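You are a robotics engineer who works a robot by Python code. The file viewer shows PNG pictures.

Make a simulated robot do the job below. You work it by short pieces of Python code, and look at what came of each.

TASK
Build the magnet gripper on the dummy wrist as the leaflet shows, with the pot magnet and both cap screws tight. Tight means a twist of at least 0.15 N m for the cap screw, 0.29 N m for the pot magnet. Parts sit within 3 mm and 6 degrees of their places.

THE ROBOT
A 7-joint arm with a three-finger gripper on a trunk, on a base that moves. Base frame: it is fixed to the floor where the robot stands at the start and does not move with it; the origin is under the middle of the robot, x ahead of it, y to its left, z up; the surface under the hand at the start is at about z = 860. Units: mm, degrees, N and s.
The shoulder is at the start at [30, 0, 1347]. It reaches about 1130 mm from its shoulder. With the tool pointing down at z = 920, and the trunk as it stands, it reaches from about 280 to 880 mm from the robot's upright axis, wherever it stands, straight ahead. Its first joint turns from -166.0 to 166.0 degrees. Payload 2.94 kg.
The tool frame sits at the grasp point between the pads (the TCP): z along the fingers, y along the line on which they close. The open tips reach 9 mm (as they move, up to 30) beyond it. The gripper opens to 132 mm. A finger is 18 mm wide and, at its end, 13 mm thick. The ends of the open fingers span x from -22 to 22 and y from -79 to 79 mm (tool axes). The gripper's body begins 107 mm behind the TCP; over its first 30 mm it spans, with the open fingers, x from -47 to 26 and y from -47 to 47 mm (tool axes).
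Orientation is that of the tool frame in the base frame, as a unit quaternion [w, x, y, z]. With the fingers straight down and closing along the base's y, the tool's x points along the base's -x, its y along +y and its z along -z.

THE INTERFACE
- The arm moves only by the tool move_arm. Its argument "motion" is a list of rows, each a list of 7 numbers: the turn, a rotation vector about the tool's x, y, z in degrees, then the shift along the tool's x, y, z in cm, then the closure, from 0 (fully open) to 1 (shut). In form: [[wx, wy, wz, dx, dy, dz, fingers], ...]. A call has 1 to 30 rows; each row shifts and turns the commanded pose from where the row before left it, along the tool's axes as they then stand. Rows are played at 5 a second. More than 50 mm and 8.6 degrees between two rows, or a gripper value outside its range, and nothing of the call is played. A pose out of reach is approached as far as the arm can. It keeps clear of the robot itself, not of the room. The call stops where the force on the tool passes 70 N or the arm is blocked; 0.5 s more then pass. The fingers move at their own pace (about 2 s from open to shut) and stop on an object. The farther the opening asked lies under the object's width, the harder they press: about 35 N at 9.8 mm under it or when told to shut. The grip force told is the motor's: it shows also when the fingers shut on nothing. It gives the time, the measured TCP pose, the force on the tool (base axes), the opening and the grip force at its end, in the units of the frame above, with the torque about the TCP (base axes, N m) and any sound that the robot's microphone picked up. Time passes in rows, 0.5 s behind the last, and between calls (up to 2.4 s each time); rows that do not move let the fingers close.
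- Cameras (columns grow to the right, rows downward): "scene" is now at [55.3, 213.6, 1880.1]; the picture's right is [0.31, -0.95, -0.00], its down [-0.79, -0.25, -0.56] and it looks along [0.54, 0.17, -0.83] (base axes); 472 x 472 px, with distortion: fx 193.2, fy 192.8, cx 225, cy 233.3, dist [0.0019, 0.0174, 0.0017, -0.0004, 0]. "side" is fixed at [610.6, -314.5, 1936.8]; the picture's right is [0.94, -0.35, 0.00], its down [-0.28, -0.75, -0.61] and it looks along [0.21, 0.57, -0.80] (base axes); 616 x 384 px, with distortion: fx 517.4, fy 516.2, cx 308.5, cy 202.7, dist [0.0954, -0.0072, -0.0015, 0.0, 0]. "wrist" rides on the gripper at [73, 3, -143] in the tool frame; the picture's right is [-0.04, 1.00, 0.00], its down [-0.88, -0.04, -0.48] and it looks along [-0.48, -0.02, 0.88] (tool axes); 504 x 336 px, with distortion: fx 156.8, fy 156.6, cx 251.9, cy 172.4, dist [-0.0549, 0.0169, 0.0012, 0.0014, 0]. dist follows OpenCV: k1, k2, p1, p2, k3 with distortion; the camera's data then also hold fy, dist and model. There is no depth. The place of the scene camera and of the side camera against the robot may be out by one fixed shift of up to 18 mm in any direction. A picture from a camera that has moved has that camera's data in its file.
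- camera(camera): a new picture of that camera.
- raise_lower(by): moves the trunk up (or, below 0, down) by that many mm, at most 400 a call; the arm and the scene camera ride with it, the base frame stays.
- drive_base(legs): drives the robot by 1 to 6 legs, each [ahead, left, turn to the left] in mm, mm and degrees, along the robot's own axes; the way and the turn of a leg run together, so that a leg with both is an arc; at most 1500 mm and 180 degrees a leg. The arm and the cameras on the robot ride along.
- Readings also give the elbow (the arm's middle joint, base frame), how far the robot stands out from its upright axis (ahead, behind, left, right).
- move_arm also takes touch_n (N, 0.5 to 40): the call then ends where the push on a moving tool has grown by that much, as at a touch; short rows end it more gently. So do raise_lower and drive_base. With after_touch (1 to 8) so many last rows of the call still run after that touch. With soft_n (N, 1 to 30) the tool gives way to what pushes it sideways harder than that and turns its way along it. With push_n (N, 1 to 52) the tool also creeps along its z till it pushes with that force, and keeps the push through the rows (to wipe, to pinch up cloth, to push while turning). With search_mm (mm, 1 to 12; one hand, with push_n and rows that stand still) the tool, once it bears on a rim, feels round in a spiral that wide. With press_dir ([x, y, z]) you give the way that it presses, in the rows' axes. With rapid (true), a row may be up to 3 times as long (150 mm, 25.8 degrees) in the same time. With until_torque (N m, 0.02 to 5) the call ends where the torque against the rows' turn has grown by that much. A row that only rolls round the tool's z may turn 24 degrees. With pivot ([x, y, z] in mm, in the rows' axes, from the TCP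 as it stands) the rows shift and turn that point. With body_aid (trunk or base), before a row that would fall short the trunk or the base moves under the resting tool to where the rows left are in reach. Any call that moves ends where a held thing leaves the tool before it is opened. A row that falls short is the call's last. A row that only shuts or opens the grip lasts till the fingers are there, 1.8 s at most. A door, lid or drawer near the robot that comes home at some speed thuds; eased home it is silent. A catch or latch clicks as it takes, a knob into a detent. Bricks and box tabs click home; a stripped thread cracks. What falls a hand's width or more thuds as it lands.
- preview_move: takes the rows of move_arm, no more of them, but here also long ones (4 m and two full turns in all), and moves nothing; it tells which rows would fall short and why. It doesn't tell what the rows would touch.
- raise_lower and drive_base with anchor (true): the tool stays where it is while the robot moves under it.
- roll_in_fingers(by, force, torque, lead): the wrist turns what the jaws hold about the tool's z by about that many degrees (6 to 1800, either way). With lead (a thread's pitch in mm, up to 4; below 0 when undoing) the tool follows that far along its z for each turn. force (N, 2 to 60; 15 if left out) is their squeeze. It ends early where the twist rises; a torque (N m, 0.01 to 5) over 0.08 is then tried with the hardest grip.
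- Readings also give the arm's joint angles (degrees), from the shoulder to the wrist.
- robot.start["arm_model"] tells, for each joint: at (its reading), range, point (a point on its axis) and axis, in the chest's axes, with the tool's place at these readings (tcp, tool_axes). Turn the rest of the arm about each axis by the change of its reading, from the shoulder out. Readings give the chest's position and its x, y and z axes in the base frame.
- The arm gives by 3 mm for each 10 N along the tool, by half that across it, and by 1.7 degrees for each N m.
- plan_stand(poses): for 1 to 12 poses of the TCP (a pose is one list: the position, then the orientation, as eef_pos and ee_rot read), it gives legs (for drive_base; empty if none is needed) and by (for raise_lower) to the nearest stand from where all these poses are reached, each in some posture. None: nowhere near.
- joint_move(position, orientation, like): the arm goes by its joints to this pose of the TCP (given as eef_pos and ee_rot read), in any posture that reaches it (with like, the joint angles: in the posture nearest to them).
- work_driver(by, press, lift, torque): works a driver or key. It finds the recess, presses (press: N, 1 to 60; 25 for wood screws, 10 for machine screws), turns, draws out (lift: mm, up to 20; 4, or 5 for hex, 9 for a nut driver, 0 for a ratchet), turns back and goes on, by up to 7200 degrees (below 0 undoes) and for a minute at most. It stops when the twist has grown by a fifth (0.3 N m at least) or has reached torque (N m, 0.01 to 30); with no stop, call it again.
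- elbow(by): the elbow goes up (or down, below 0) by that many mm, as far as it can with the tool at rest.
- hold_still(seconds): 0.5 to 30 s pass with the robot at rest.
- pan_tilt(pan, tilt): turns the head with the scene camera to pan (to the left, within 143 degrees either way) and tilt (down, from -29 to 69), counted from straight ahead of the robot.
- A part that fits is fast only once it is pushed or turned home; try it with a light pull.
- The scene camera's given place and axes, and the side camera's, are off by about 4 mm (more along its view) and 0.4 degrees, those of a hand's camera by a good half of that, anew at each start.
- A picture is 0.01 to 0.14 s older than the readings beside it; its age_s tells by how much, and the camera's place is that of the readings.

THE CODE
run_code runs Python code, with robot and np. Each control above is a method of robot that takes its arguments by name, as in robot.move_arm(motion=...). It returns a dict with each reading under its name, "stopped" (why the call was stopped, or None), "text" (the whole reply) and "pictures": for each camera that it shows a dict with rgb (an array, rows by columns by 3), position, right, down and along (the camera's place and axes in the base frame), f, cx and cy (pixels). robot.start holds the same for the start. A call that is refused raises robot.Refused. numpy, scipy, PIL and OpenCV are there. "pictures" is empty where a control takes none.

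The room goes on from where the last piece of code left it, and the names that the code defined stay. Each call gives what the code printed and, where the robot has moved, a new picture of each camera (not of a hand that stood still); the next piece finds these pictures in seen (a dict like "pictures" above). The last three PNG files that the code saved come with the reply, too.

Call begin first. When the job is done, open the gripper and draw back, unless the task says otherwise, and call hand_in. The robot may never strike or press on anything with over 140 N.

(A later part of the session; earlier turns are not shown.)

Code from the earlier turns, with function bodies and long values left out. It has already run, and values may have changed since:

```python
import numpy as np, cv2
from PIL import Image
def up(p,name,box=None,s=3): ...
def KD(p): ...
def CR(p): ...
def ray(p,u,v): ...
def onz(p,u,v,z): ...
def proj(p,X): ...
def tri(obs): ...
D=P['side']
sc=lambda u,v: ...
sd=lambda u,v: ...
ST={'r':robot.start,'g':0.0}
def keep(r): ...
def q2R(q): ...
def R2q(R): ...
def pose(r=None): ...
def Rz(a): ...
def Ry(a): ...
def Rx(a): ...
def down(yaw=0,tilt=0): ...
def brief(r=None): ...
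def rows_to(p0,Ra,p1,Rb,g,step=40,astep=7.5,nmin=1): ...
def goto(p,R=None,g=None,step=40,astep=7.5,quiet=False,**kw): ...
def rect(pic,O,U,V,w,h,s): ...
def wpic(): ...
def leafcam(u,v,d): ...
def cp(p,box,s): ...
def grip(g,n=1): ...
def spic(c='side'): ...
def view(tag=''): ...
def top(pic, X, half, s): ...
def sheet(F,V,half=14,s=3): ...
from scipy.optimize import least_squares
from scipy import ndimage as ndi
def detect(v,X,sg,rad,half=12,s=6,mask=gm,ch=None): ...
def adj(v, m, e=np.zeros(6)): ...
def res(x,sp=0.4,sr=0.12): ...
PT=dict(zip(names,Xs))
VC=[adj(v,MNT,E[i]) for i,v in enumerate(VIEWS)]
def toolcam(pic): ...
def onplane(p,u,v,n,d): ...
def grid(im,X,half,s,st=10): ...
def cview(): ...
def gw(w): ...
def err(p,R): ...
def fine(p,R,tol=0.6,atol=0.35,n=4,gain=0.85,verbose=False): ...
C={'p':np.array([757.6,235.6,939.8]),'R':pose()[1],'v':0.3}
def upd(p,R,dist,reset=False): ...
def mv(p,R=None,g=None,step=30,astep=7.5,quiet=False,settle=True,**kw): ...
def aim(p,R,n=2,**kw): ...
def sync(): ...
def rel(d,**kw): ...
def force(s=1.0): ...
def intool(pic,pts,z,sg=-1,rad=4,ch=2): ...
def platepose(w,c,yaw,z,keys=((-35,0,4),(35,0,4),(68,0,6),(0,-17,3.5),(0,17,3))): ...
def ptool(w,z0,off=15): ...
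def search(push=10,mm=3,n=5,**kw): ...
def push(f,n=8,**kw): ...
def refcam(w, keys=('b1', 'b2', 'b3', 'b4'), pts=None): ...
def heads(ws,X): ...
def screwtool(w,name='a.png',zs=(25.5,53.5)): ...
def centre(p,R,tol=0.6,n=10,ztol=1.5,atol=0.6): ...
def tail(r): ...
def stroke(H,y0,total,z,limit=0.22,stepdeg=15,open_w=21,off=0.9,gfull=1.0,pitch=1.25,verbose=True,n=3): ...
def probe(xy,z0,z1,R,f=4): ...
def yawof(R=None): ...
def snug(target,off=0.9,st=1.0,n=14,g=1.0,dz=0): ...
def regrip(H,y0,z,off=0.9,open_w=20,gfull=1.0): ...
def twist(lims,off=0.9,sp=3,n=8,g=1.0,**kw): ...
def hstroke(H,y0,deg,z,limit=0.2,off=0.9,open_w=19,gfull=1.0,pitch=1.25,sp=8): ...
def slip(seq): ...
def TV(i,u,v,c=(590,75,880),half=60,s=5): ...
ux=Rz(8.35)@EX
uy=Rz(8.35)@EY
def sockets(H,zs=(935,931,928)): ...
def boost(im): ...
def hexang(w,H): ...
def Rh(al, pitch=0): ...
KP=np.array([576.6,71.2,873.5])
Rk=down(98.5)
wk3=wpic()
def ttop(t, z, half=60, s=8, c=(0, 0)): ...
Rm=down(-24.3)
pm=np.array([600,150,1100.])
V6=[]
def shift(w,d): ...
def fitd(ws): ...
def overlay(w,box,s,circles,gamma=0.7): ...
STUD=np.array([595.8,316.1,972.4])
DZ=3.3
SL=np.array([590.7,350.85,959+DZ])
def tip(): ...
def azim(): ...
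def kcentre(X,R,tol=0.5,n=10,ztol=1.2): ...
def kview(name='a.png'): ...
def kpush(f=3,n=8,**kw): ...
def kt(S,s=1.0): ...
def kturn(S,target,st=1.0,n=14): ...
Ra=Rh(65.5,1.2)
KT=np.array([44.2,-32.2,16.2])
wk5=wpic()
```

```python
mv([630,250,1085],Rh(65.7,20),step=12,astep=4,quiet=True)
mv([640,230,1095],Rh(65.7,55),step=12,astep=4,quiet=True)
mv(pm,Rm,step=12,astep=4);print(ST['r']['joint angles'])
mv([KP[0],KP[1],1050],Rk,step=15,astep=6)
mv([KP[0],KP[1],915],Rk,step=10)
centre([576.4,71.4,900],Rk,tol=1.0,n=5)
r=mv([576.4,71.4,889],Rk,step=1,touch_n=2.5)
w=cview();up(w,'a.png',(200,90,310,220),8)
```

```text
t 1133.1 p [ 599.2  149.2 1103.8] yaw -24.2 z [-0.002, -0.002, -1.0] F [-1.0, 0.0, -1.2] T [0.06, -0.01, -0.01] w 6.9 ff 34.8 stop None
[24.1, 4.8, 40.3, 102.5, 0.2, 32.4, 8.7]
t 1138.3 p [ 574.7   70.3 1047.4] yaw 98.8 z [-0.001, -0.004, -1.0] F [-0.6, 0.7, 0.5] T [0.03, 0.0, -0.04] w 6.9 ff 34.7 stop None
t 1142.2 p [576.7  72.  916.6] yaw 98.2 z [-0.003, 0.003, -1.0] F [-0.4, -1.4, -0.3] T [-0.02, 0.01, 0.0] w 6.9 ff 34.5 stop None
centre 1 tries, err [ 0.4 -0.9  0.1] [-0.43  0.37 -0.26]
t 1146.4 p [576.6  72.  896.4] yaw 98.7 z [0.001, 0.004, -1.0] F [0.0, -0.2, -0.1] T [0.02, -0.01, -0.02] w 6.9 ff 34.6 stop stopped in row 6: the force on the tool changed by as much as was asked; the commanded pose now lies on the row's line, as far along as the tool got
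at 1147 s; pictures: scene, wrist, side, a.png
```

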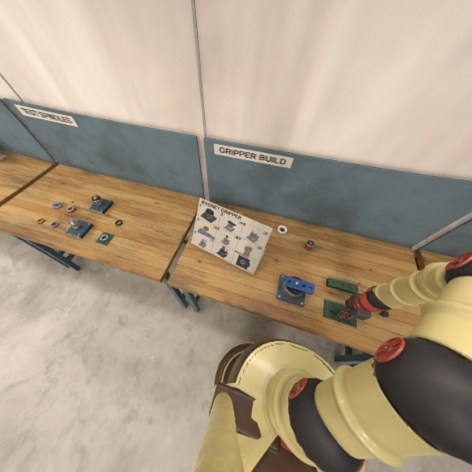

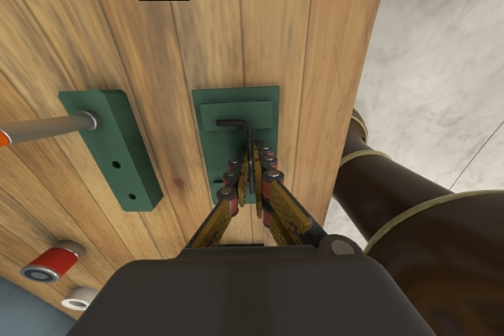

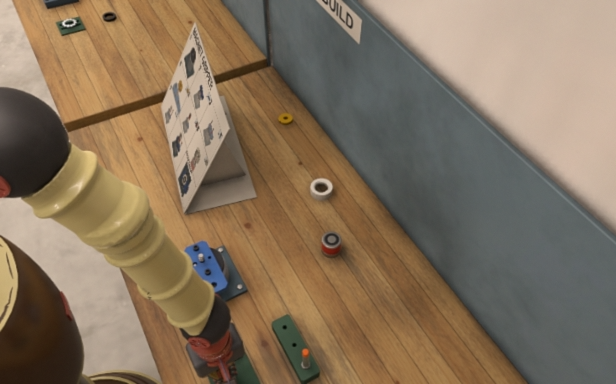

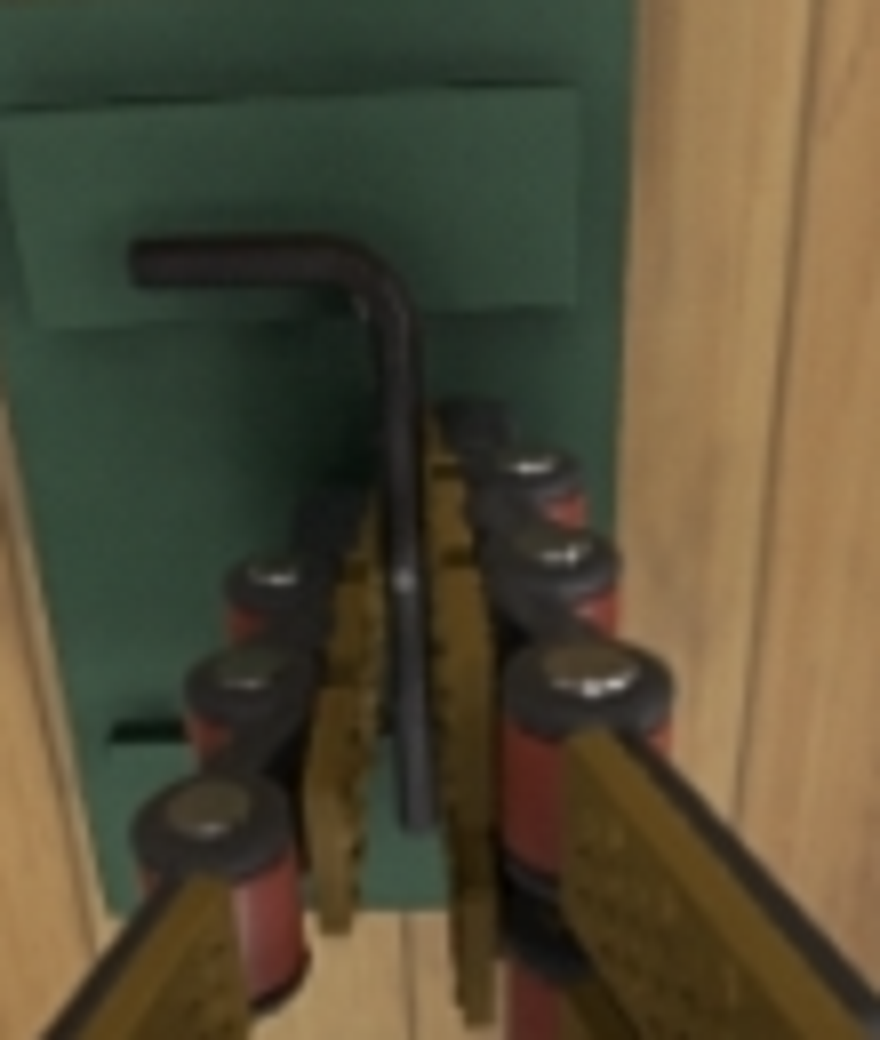

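```python
rel([0,0,-2.2],step=0.7)
grip(gw(18));brief();sync()
rel([0,0,15],step=3,quiet=True);mv([600,80,1010],step=15,g=gw(60))
w=cview();Image.fromarray(grid(top(w,[590,75,874],70,6),[590,75],70,6)).save('a.png')
```

```text
t 1147.9 p [576.8  73.3 896.5] yaw 98.6 z [0.002, 0.009, -1.0] F [1.0, 0.3, 3.1] T [0.19, -0.07, -0.06] w 6.9 ff 34.8 stop None
t 1149.7 p [576.8  70.7 895.8] yaw 98.6 z [0.001, 0.01, -1.0] F [-0.3, -0.1, -0.3] T [-0.01, -0.02, 0.02] w 18.1 ff 0.0 stop None
t 1154.1 p [ 599.    81.2 1008.6] yaw 98.5 z [0.003, 0.0, -1.0] F [-0.4, -0.3, -0.2] T [0.01, 0.03, 0.0] w 59.7 ff 0.0 stop None
at 1155 s; pictures: scene, wrist, side, a.png
```

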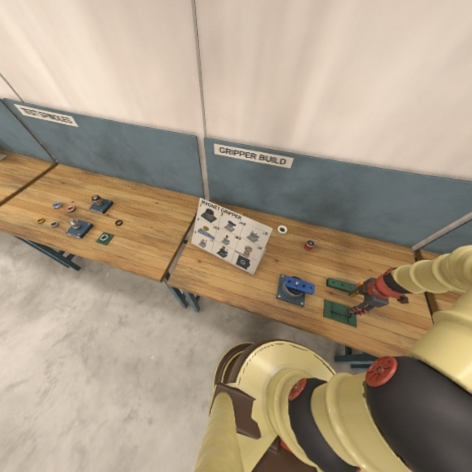

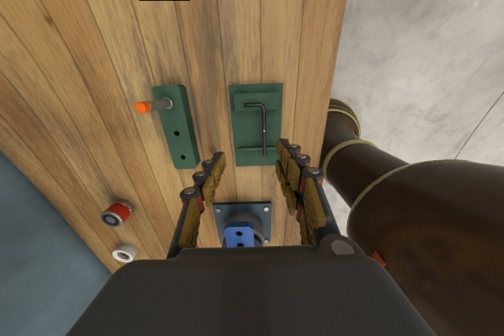

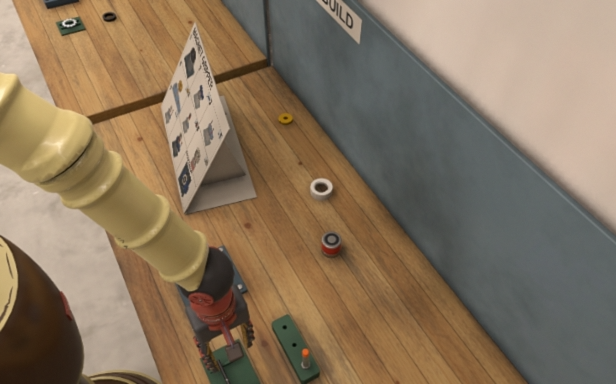

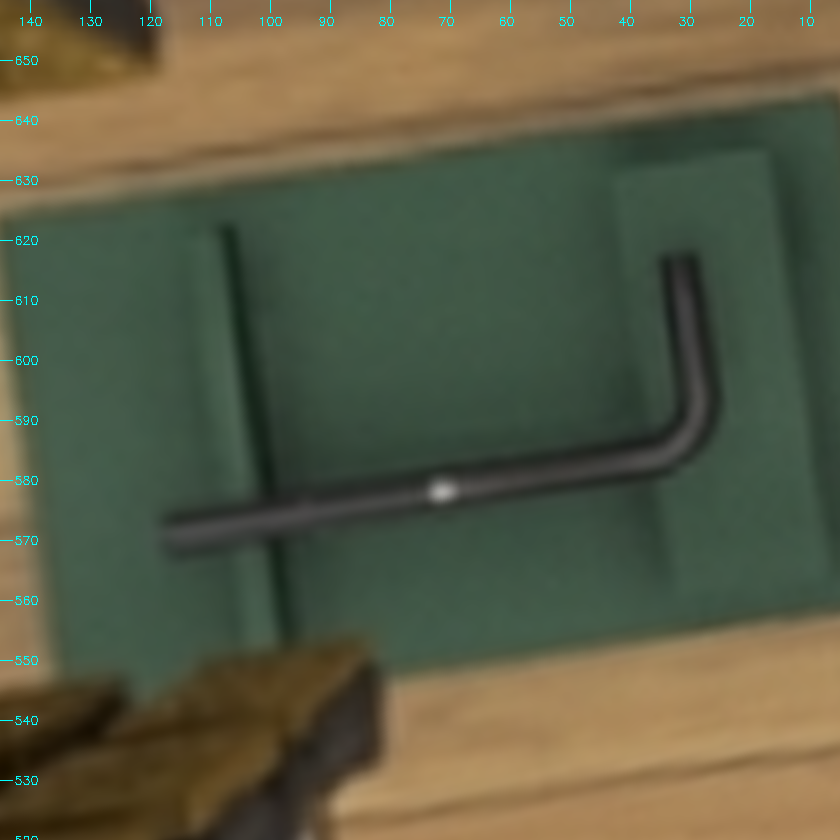

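```python
ax=np.array(ST['r']['robot x, y, heading'][:2])
def sil(w,u,v):
    o,d=ray(w,u,v);t=-((o[:2]-ax)@d[:2])/(d[:2]@d[:2]);X=o+t*d;return round(X[2]),round(np.linalg.norm(X[:2]-ax))
up(w,'a.png',(300,60,504,260),5)
for u,v in [(335,100),(352,118),(360,140),(385,152),(400,154),(440,153),(480,156),(502,160),(328,150),(335,190)]: print((u,v),sil(w,u,v))
# spacer, ring, magnet and panel from earlier views
def colorblob(w,X,test,half=30):
    im=top(w,X,half,4).astype(np.float32);m=test(im)
    if m.sum()<50: return None
    yy,xx=np.nonzero(m);Y=np.array([X[0]+half-yy.mean()/4,X[1]+half-xx.mean()/4,X[2]]);return (w,*proj(w,Y)[0])
yel=lambda im:(im[...,2]<0.25*im[...,0])&(im[...,0]>110)
o=[colorblob(VC[i],np.array([940,765,862.]),yel,40) for i in (0,1,2,3,14)]+[colorblob(shift(V6[2],DZ),np.array([940,765,862.]),yel,60)]
print(tri([x for x in o if x]))
sp=spic();sc_=spic('scene')
print('panel foot',onz(D,270,67,860),onz(D,400,220,860),onz(D,530,375,860))
up(sc_,'b.png',(180,100,472,330),5)
for y in (500,650,765):
    print(robot.plan_stand(poses=[[940.,765.,892.,*R2q(down(8.35))],[940.,765.,1000.,*R2q(down(8.35))]])['text']);break
```

```text
(335, 100) (167, 256)
(352, 118) (349, 189)
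(360, 140) (461, 112)
(385, 152) (616, 113)
(400, 154) (673, 128)
(440, 153) (775, 170)
(480, 156) (842, 188)
(502, 160) (871, 190)
(328, 150) (289, 13)
(335, 190) (592, 124)
(array([943.96, 774.85, 862.27]), [0.88, 0.91, 2.16, 1.16, 1.64, 3.36])
panel foot [ 971.05 1019.5   860.  ] [1094.82  323.11  860.  ] [1166.14 -118.23  860.  ]
legs: [[225.0, 150.0, 0.0]]
by: 0.0
at 1155 s; pictures: scene, wrist, side, a.png, b.png
```

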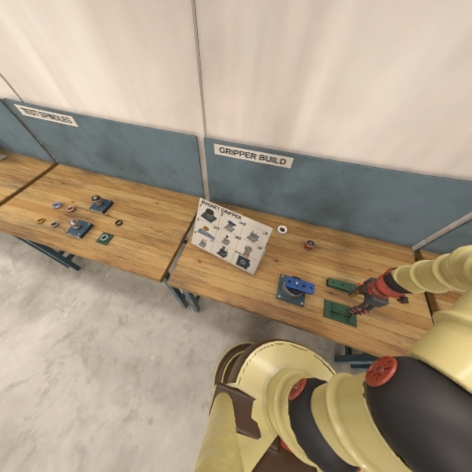

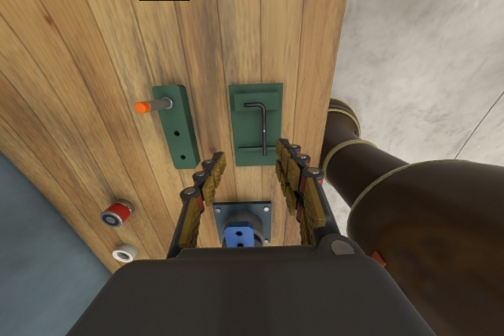

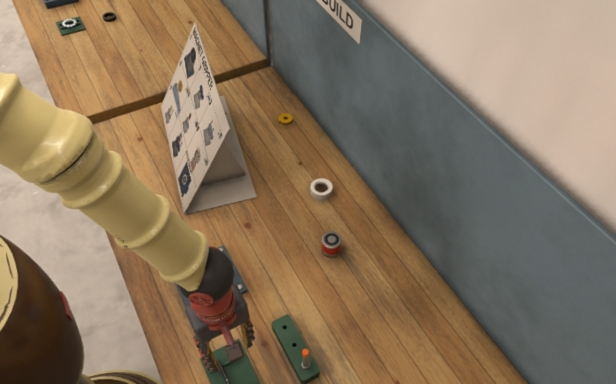

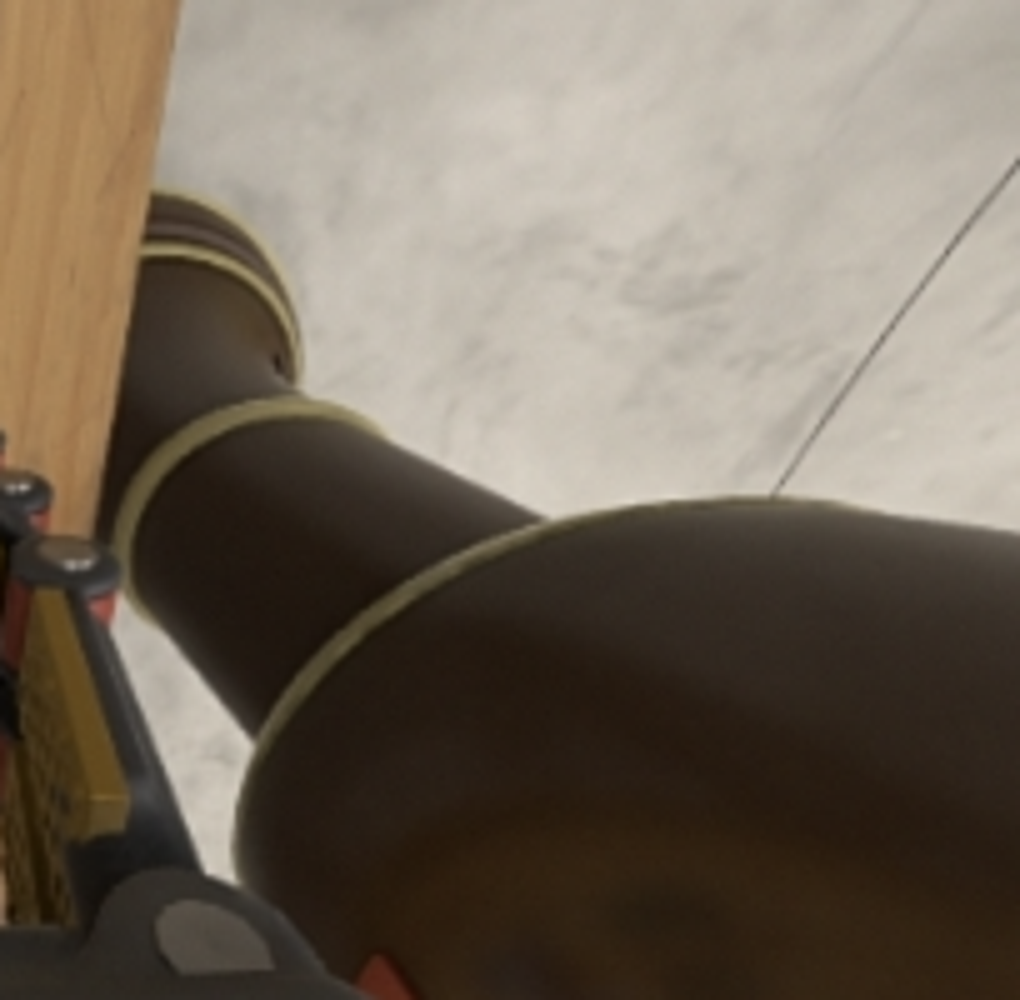

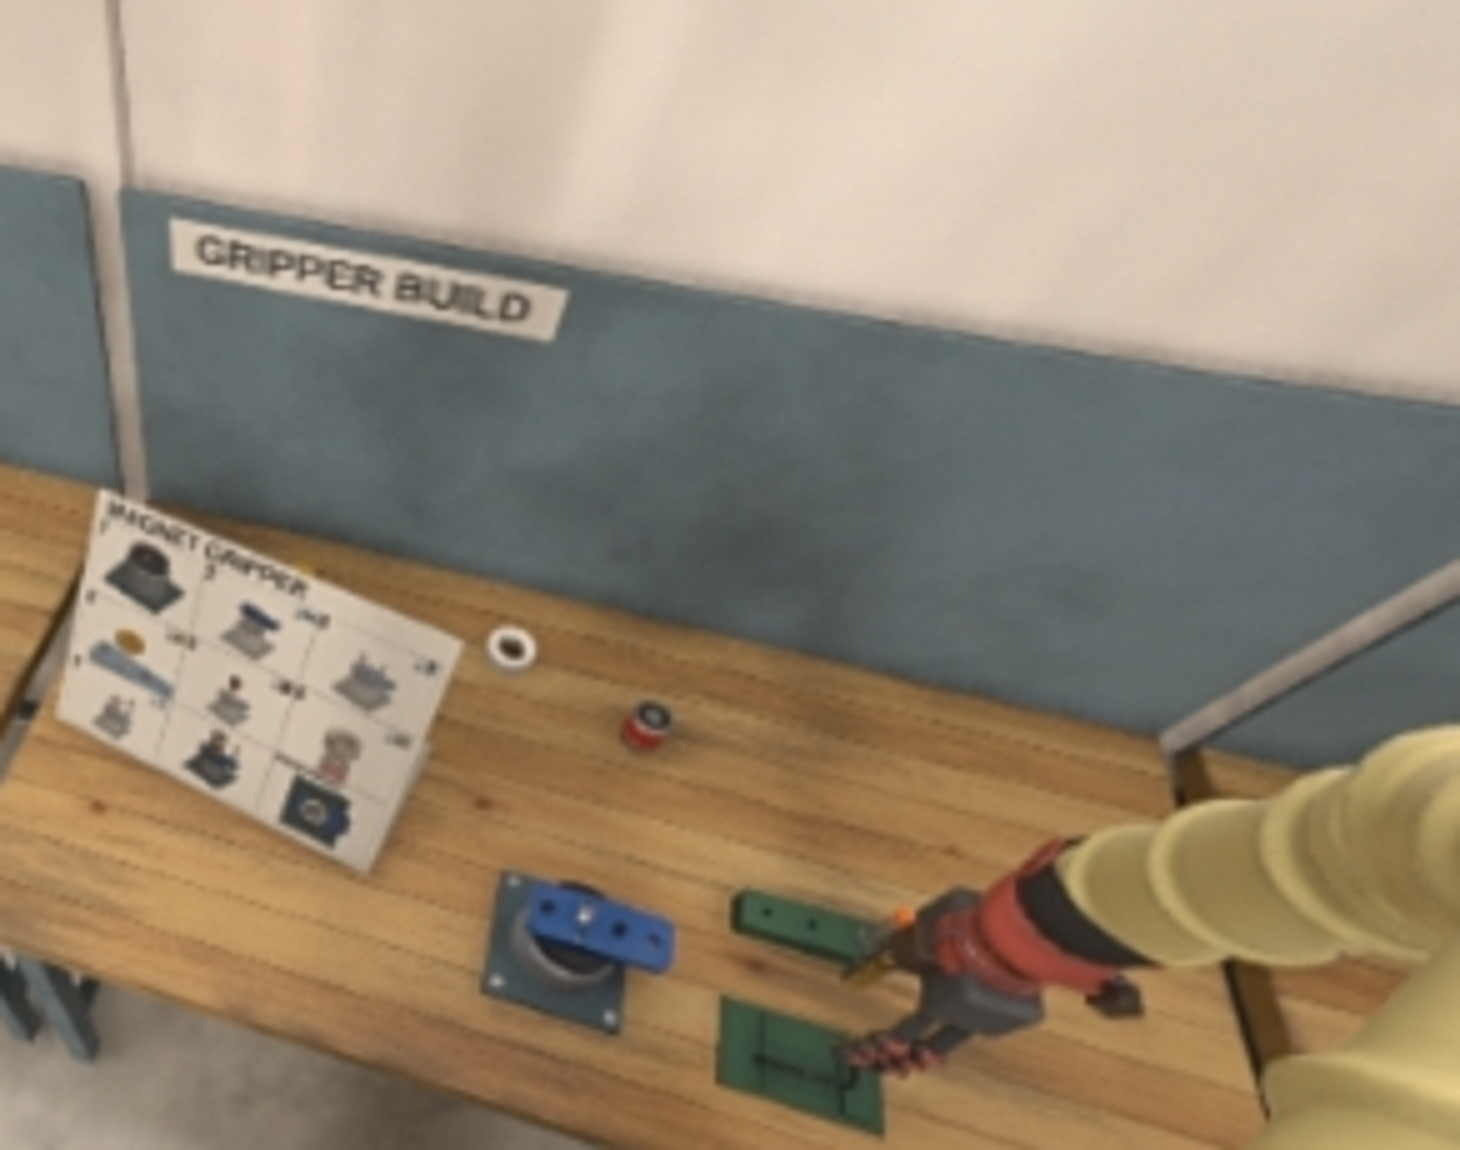

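```python
for u,v in [(336,60),(329,115),(322,160)]:
    X=onz(w,u,v,856.4);print(X,X@ux,X@uy)
mv([620,150,1100],down(8.35),step=25)
r=keep(robot.drive_base(legs=[[0,235,0]]));print(r['robot x, y, heading'],r['stopped'],r['stands out']);sync()
b=np.array(r['robot x, y, heading'][:2]+[0]);print(b@ux,b@uy)
w=cview()
```

```text
[478.19 -49.7  856.4 ] 465.89947058151176 -118.61785656607874
[462.04  33.53 856.4 ] 462.0154375567305 -33.92214022044472
[446.86 122.46 856.4 ] 459.9087919259873 56.265757675830145
t 1158.4 p [ 621.6  153.3 1101.7] yaw 8.3 z [-0.002, -0.004, -1.0] F [0.0, 0.6, 0.6] T [-0.02, -0.04, 0.0] w 59.7 ff 0.0 stop None
[83.8, 501.5, 8.6] None [544.0, 280.0, 292.0, 272.0]
155.7393374272979 484.0144096798217
at 1161 s; pictures: scene, wrist, side
```

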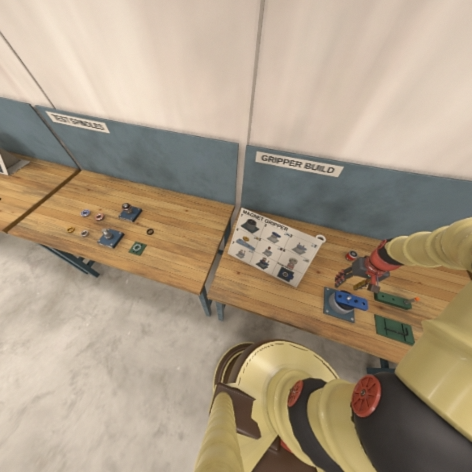

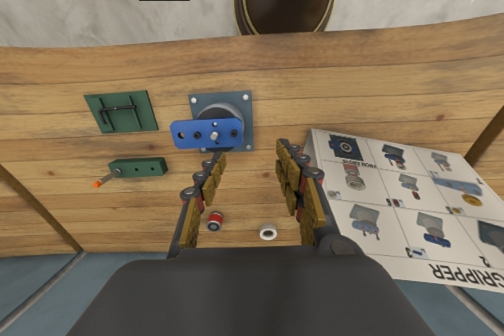

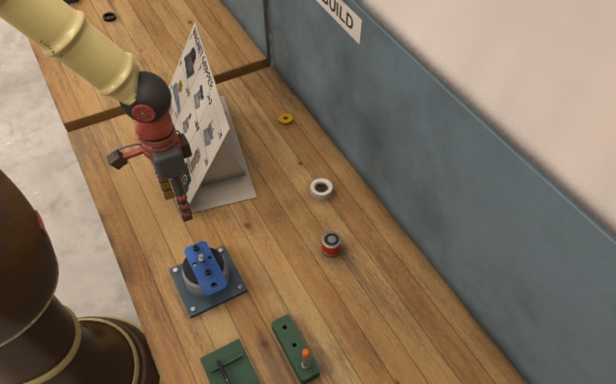

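```python
ax=np.array(ST['r']['robot x, y, heading'][:2]);sp=spic()
for u,v in [(18,200),(37,236),(48,270),(47,293),(80,320)]: print((u,v),sil(sp,u,v))
r=keep(robot.drive_base(legs=[[55,0,0]],touch_n=10));print(r['robot x, y, heading'],r['stopped'],r['stands out']);sync();brief()
b=np.array(r['robot x, y, heading'][:2]+[0]);print(b@ux,b@uy)
YW=np.array([944,774,862.])
Ry_=down(8.35)
path=[np.array(x,float) for x in ([800,380,1060],[900,450,1030],[900,620,1020],[930,770,1000],[944,774,890])]
rows=[];p0=C['p'];R_=C['R']
for q in path: rows+=rows_to(p0,R_,q,Ry_,0.5,step=60);p0=q;R_=Ry_
print(robot.preview_move(motion=rows)['text'])
```

```text
(18, 200) (1016, 191)
(37, 236) (884, 177)
(48, 270) (750, 151)
(47, 293) (666, 115)
(80, 320) (469, 135)
[137.1, 508.4, 8.6] None [543.0, 297.0, 295.0, 272.0]
t 1163.3 p [ 638.7  391.3 1101.5] yaw 8.1 z [0.0, -0.004, -1.0] F [0.5, -0.3, 0.0] T [0.0, -0.03, 0.02] w 59.7 ff 0.1 stop None
209.476343182977 483.101057385189
every row is in reach
at 1163 s; pictures: scene, wrist, side
```

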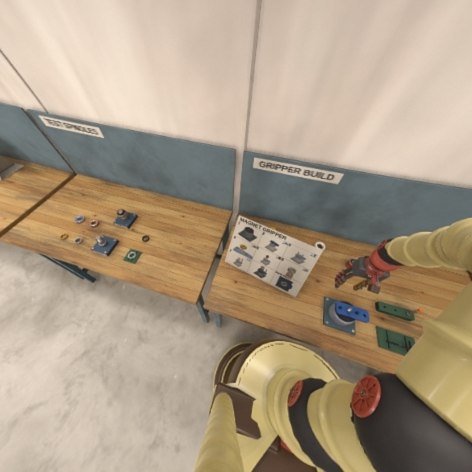

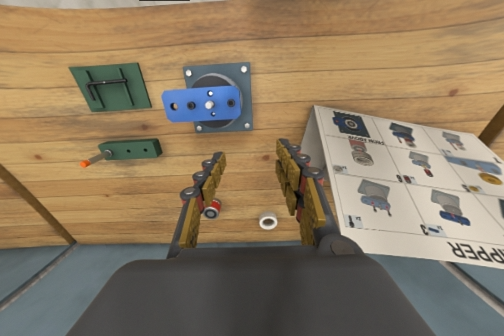

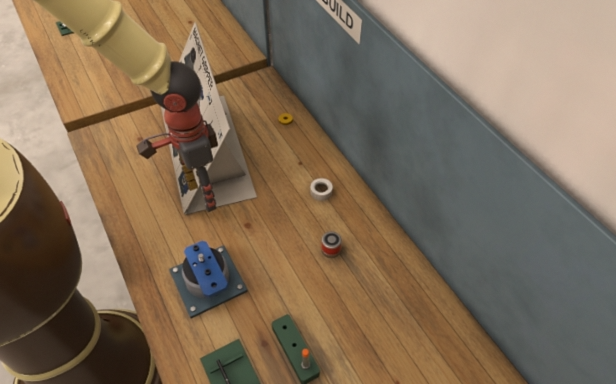

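```python
w=cview()
for k in ('b1','b2','b3','b4'):
    d=detect(w,PT[k],1,6,mask=None);print(k,None if d is None else d[2]-PT[k])
V7=[]
for q,y in [([800,360,1060],8.35),([900,300,985],8.35),([930,470,985],8.35),([905,620,1010],8.35),([915,770,1000],8.35)]:
    r=mv(q,down(y),g=gw(70),step=20);V7.append(cview());print(r['elbow'])
    if r['stopped']: break
w=V7[-1]
print('panel foot',[onz(w,u,v,856.4)@ux for u,v in [(150,200)]])
up(w,'a.png',(130,60,380,250),5)
```

```text
b1 [0.27 0.33 0.  ]
b2 [ 0.19 -0.05  0.  ]
b3 [-0.39 -0.1   0.  ]
b4 [-0.25 -0.25  0.  ]
t 1166.2 p [ 801.2  359.3 1060.1] yaw 8.0 z [-0.004, -0.004, -1.0] F [0.5, -0.4, -1.0] T [0.05, -0.03, 0.01] w 69.8 ff 0.0 stop None
[492.2, 436.3, 1606.2]
t 1169.1 p [900.1 299.2 984.3] yaw 8.1 z [-0.0, 0.004, -1.0] F [0.0, 0.4, -0.3] T [-0.03, -0.04, -0.01] w 69.8 ff 0.1 stop None
[560.4, 397.2, 1487.9]
t 1173.0 p [929.1 469.5 984.6] yaw 8.6 z [0.002, -0.002, -1.0] F [0.6, -0.5, 0.2] T [-0.01, 0.01, 0.01] w 69.8 ff 0.1 stop None
[576.9, 489.1, 1490.3]
t 1176.7 p [ 903.8  620.5 1011. ] yaw 8.6 z [-0.002, 0.002, -1.0] F [-0.2, -0.2, 0.6] T [0.0, 0.02, 0.0] w 69.8 ff 0.1 stop None
[559.5, 570.9, 1517.5]
t 1180.0 p [ 916.6  767.2 1001.4] yaw 7.9 z [0.002, -0.002, -1.0] F [-0.2, -0.8, -0.6] T [0.03, 0.01, -0.04] w 69.8 ff 0.1 stop None
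[564.1, 645.0, 1476.5]
panel foot [np.float64(1165.4454741168684)]
at 1181 s; pictures: scene, wrist, side, a.png
```

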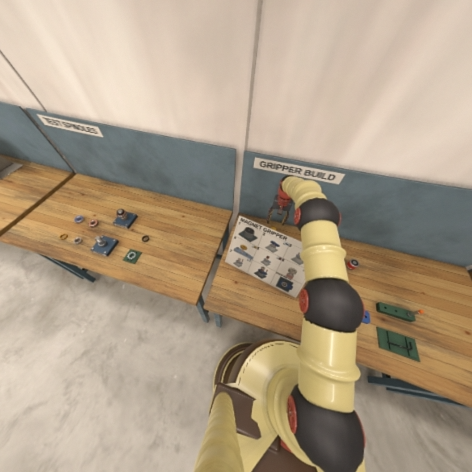

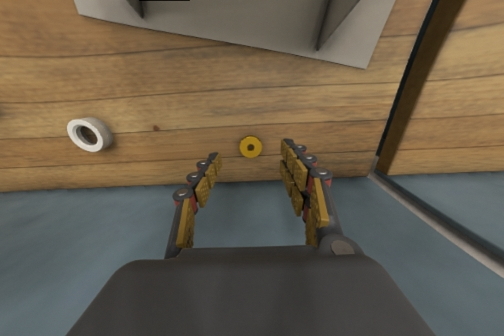

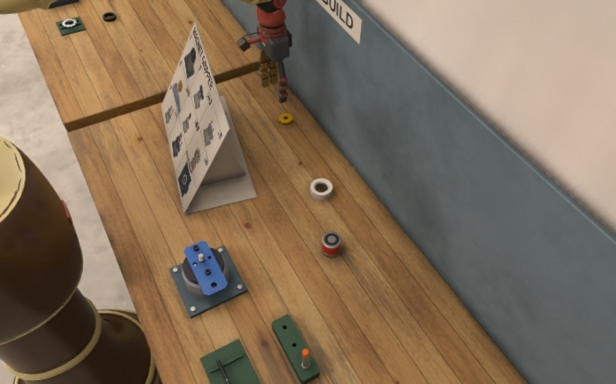

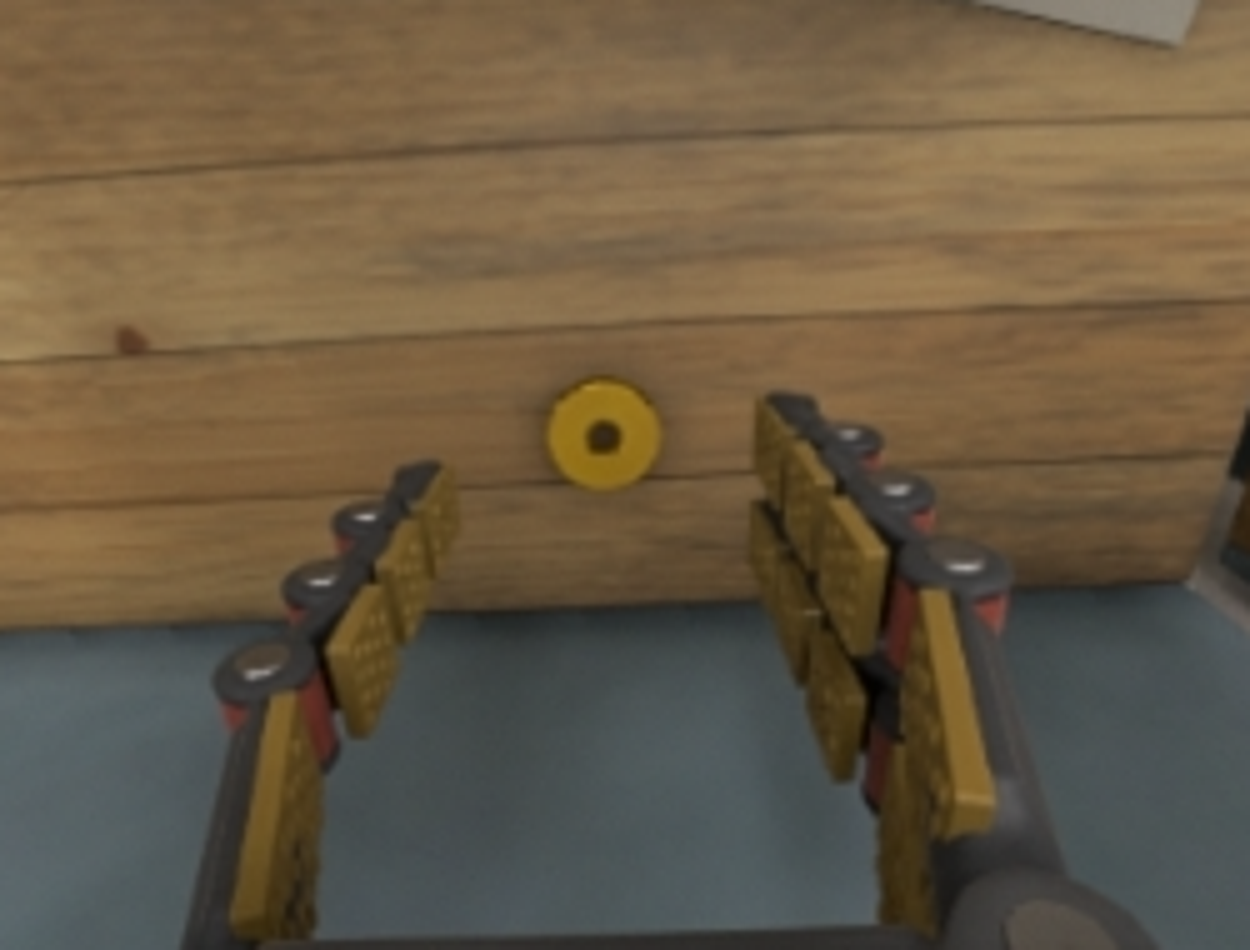

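```python
A=cp(w,(130,60),5)
print('panel',[round(onz(*A(u,v),856.4)@ux,1) for u,v in [(100,628),(600,606),(1100,585)]])
def circfit(w,X,r0,score,half=None,s=6,band=4,sel=None):
    # fit a circle to the steepest fall of score() along radii in the top view at X's height
    half=half or int(r0+band+4)
    im=top(w,X,half,s).astype(np.float32);g=ndi.gaussian_filter(score(im),1.5);c=np.zeros(2)
    for it in range(3):
        P_=[]
        for a in np.radians(np.arange(0,360,6)):
            if sel is not None and not sel(np.degrees(a)): continue
            rr=np.arange(r0-band,r0+band,0.05);px=c[0]+rr*np.cos(a);py=c[1]+rr*np.sin(a)
            v=ndi.map_coordinates(g,[(half-px)*s,(half-py)*s],order=1,mode='nearest');d=-ndi.gaussian_filter1d(v,8,order=1);k=d.argmax()
            P_.append((px[k],py[k]))
        P_=np.array(P_);so=least_squares(lambda x:np.hypot(P_[:,0]-x[0],P_[:,1]-x[1])-x[2],[c[0],c[1],r0],loss='cauchy',f_scale=0.3);c=so.x[:2];r0=so.x[2];band=max(1.5,band*0.6)
    return np.array([X[0]+c[0],X[1]+c[1],X[2]]),round(2*r0,2),round(np.median(np.abs(so.fun)),2)
ysc=lambda im:(im[...,0]-2*im[...,2])/(im[...,0]+20)*100
X=onz(*A(604,435),864);print(X,circfit(w,X,20,ysc),circfit(w,X,6.5,lambda im:-ysc(im),band=2))
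mv([X[0]-3,X[1],930],down(8.35),g=gw(58),step=8,touch_n=8);print(ST['r']['elbow'],ST['r']['joint angles'])
w2=cview();print(circfit(w2,X,20,ysc),circfit(w2,X,6.5,lambda im:-ysc(im),band=2))
Image.fromarray(np.hstack([grid(top(v,X,35,10),X,35,10) for v in (w,w2)])).save('a.png')
up(spic(),'b.png',(200,0,360,160),5)
```

```text
panel [np.float64(1124.1), np.float64(1123.7), np.float64(1124.2)]
[941.92 770.54 864.  ] (array([942.71, 770.19, 864.  ]), np.float64(46.38), np.float64(0.16)) (array([939.11, 770.63, 864.  ]), np.float64(12.48), np.float64(0.44))
t 1184.6 p [939.9 773.  930. ] yaw 7.9 z [0.0, -0.004, -1.0] F [0.4, 0.3, 0.0] T [-0.01, 0.02, -0.03] w 57.9 ff 0.0 stop None
[580.3, 654.4, 1393.3] [-10.0, 71.3, 14.6, 36.8, -0.1, 57.0, 10.6]
(array([942.11, 769.68, 864.  ]), np.float64(45.57), np.float64(0.2)) (array([941.98, 769.95, 864.  ]), np.float64(8.03), np.float64(0.22))
at 1186 s; pictures: scene, wrist, side, a.png, b.png
```

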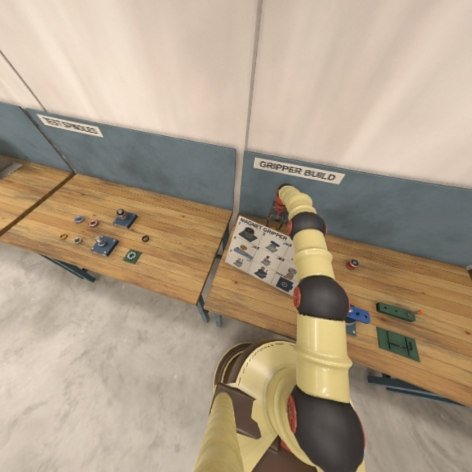

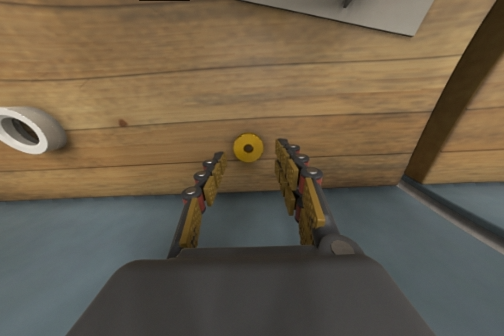

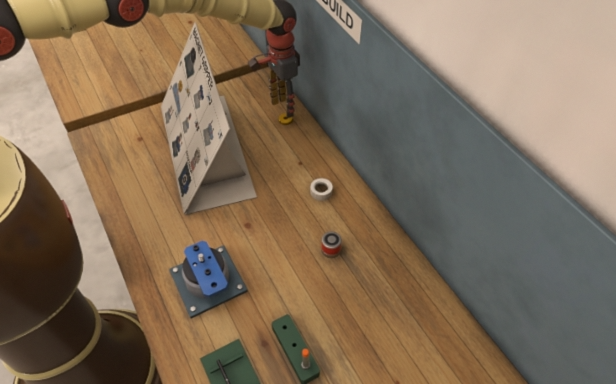

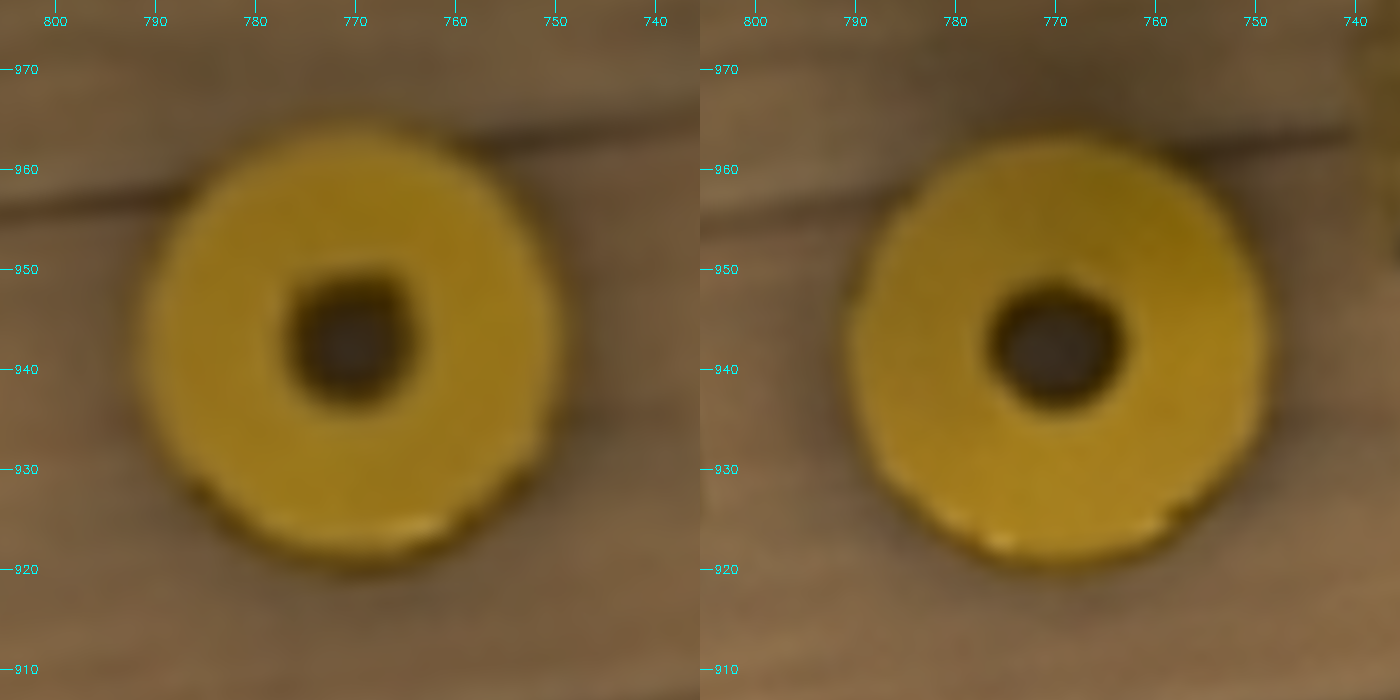

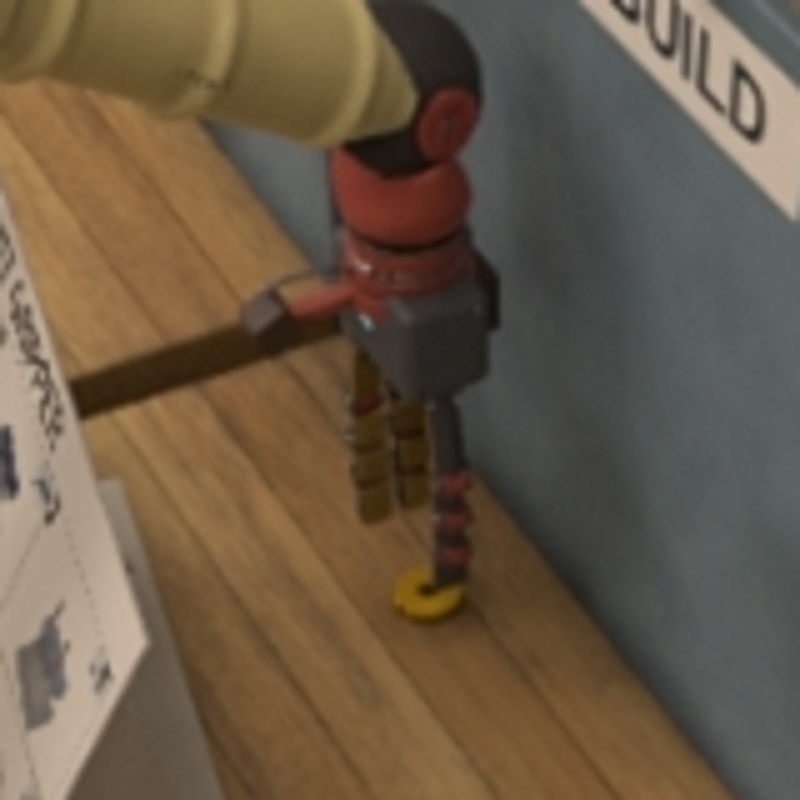

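```python
YW=np.array([942.3,770.0,864.])
Rg=down(8.35)
mv([YW[0],YW[1],903],Rg,g=gw(54),step=5,touch_n=8)
centre([YW[0],YW[1],898],Rg,tol=1.0,n=4)
r=mv([YW[0],YW[1],884],Rg,step=1,touch_n=3)
push(1.5,n=4)
grip(gw(46));brief()
grip(gw(33),2);brief();print(force());sync()
wy0=wpic()
r=rel([0,0,6],step=1.5);wy1=wpic();print(force())
Image.fromarray(np.hstack([ttop(toolcam(i),25,40,10) for i in (wy0,wy1)])).save('a.png')
```

```text
t 1188.0 p [942.7 770.8 902.2] yaw 8.4 z [-0.004, 0.002, -1.0] F [-0.6, 0.0, -0.7] T [0.0, 0.01, 0.0] w 54.4 ff 0.1 stop None
centre 1 tries, err [ 0.2 -0.5  1. ] [-0.1  -0.24 -0.03]
t 1192.7 p [943.8 769.4 889.5] yaw 8.6 z [0.002, 0.002, -1.0] F [0.4, -0.4, 1.2] T [-0.05, 0.01, -0.05] w 54.4 ff 0.6 stop stopped in row 12: the force on the tool changed by as much as was asked; the commanded pose now lies on the row's line, as far along as the tool got
t 1193.7 p [943.8 769.6 889.4] yaw 8.6 z [0.002, 0.002, -1.0] F [-1.3, -1.6, 2.9] T [-0.18, 0.06, -0.03] w 54.4 ff 0.4 stop None
t 1194.6 p [944.2 768.8 888.9] yaw 8.6 z [0.002, 0.0, -1.0] F [-0.6, 0.5, 3.1] T [0.04, -0.01, 0.02] w 45.7 ff 0.1 stop None
t 1196.0 p [944.2 768.4 889. ] yaw 8.6 z [0.002, 0.0, -1.0] F [1.2, -1.1, 3.3] T [0.02, -0.02, 0.0] w 41.2 ff 23.0 stop None
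(array([ 1.3, -0.4,  3.2]), array([ 0.  , -0.01, -0.03]))
t 1198.2 p [943.3 769.7 894.9] yaw 8.5 z [-0.002, -0.004, -1.0] F [0.4, -0.3, -0.8] T [-0.01, 0.03, -0.03] w 41.2 ff 23.1 stop None
(array([-0.1, -0.1, -0.6]), array([ 0.  , -0.01,  0.  ]))
at 1200 s; pictures: scene, wrist, side, a.png
```

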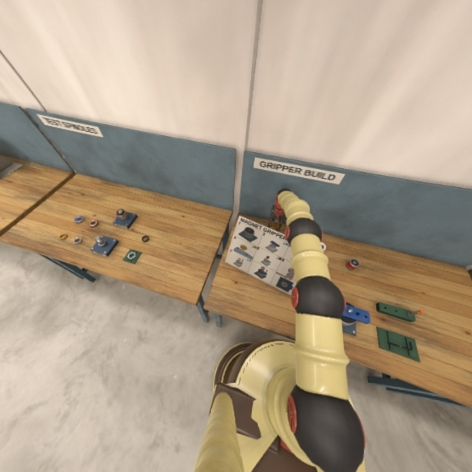

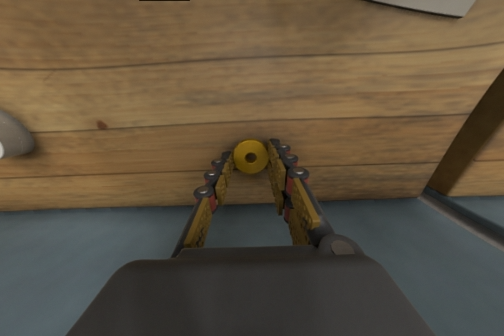

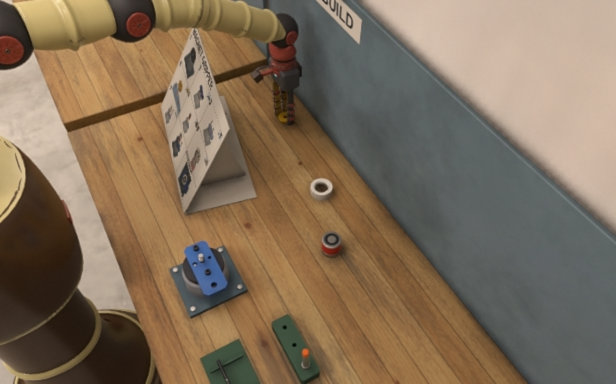

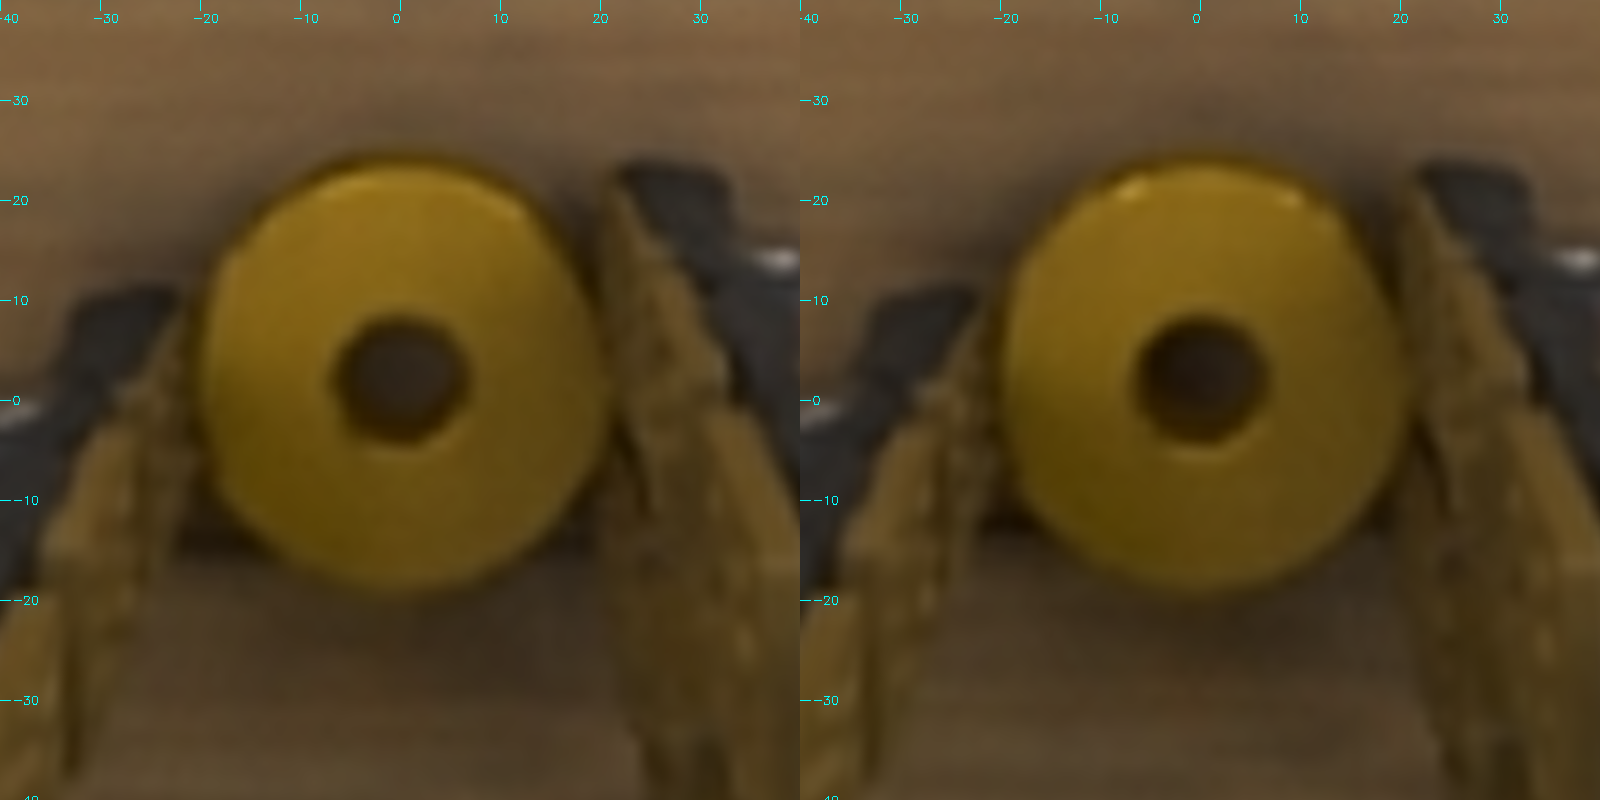

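```python
def carry(pts,R=None,step=10):
    for q in pts:
        r=mv(q,R,step=step,astep=4,quiet=True)
        if r['stopped']: brief();return False
    brief();return True
ok=carry([[940,770,925]],step=3) and carry([[915,765,1020]],step=6) and carry([[900,600,1030],[860,420,1040],[700,330,1040]],step=12)
if ok:
    Rs=down(-81.65);YT=np.array([1.8,0.25,0])
    tp=STUD-Rs@YT
    carry([[tp[0],tp[1],1030]],Rs,step=8)
    wy2=cview();Image.fromarray(np.hstack([ttop(toolcam(i),25,40,10) for i in (wy1,wy2)])).save('a.png')
```

```text
t 1202.7 p [939.7 770.7 925.1] yaw 8.5 z [-0.002, -0.004, -1.0] F [0.5, 0.7, -0.1] T [0.03, 0.01, -0.03] w 41.2 ff 23.2 stop None
t 1207.0 p [ 913.3  764.6 1019.2] yaw 8.5 z [-0.002, -0.004, -1.0] F [0.5, 0.7, -0.4] T [0.01, 0.0, 0.0] w 41.2 ff 23.3 stop None
t 1220.4 p [ 698.5  328.2 1039.7] yaw 8.5 z [-0.004, 0.002, -1.0] F [0.5, -0.1, -0.6] T [-0.02, 0.0, 0.01] w 41.2 ff 23.4 stop None
t 1226.0 p [ 596.9  314.2 1030.7] yaw -81.2 z [0.004, 0.005, -1.0] F [0.2, -0.4, 0.0] T [0.02, -0.01, 0.0] w 41.2 ff 23.2 stop None
at 1227 s; pictures: scene, wrist, side, a.png
```

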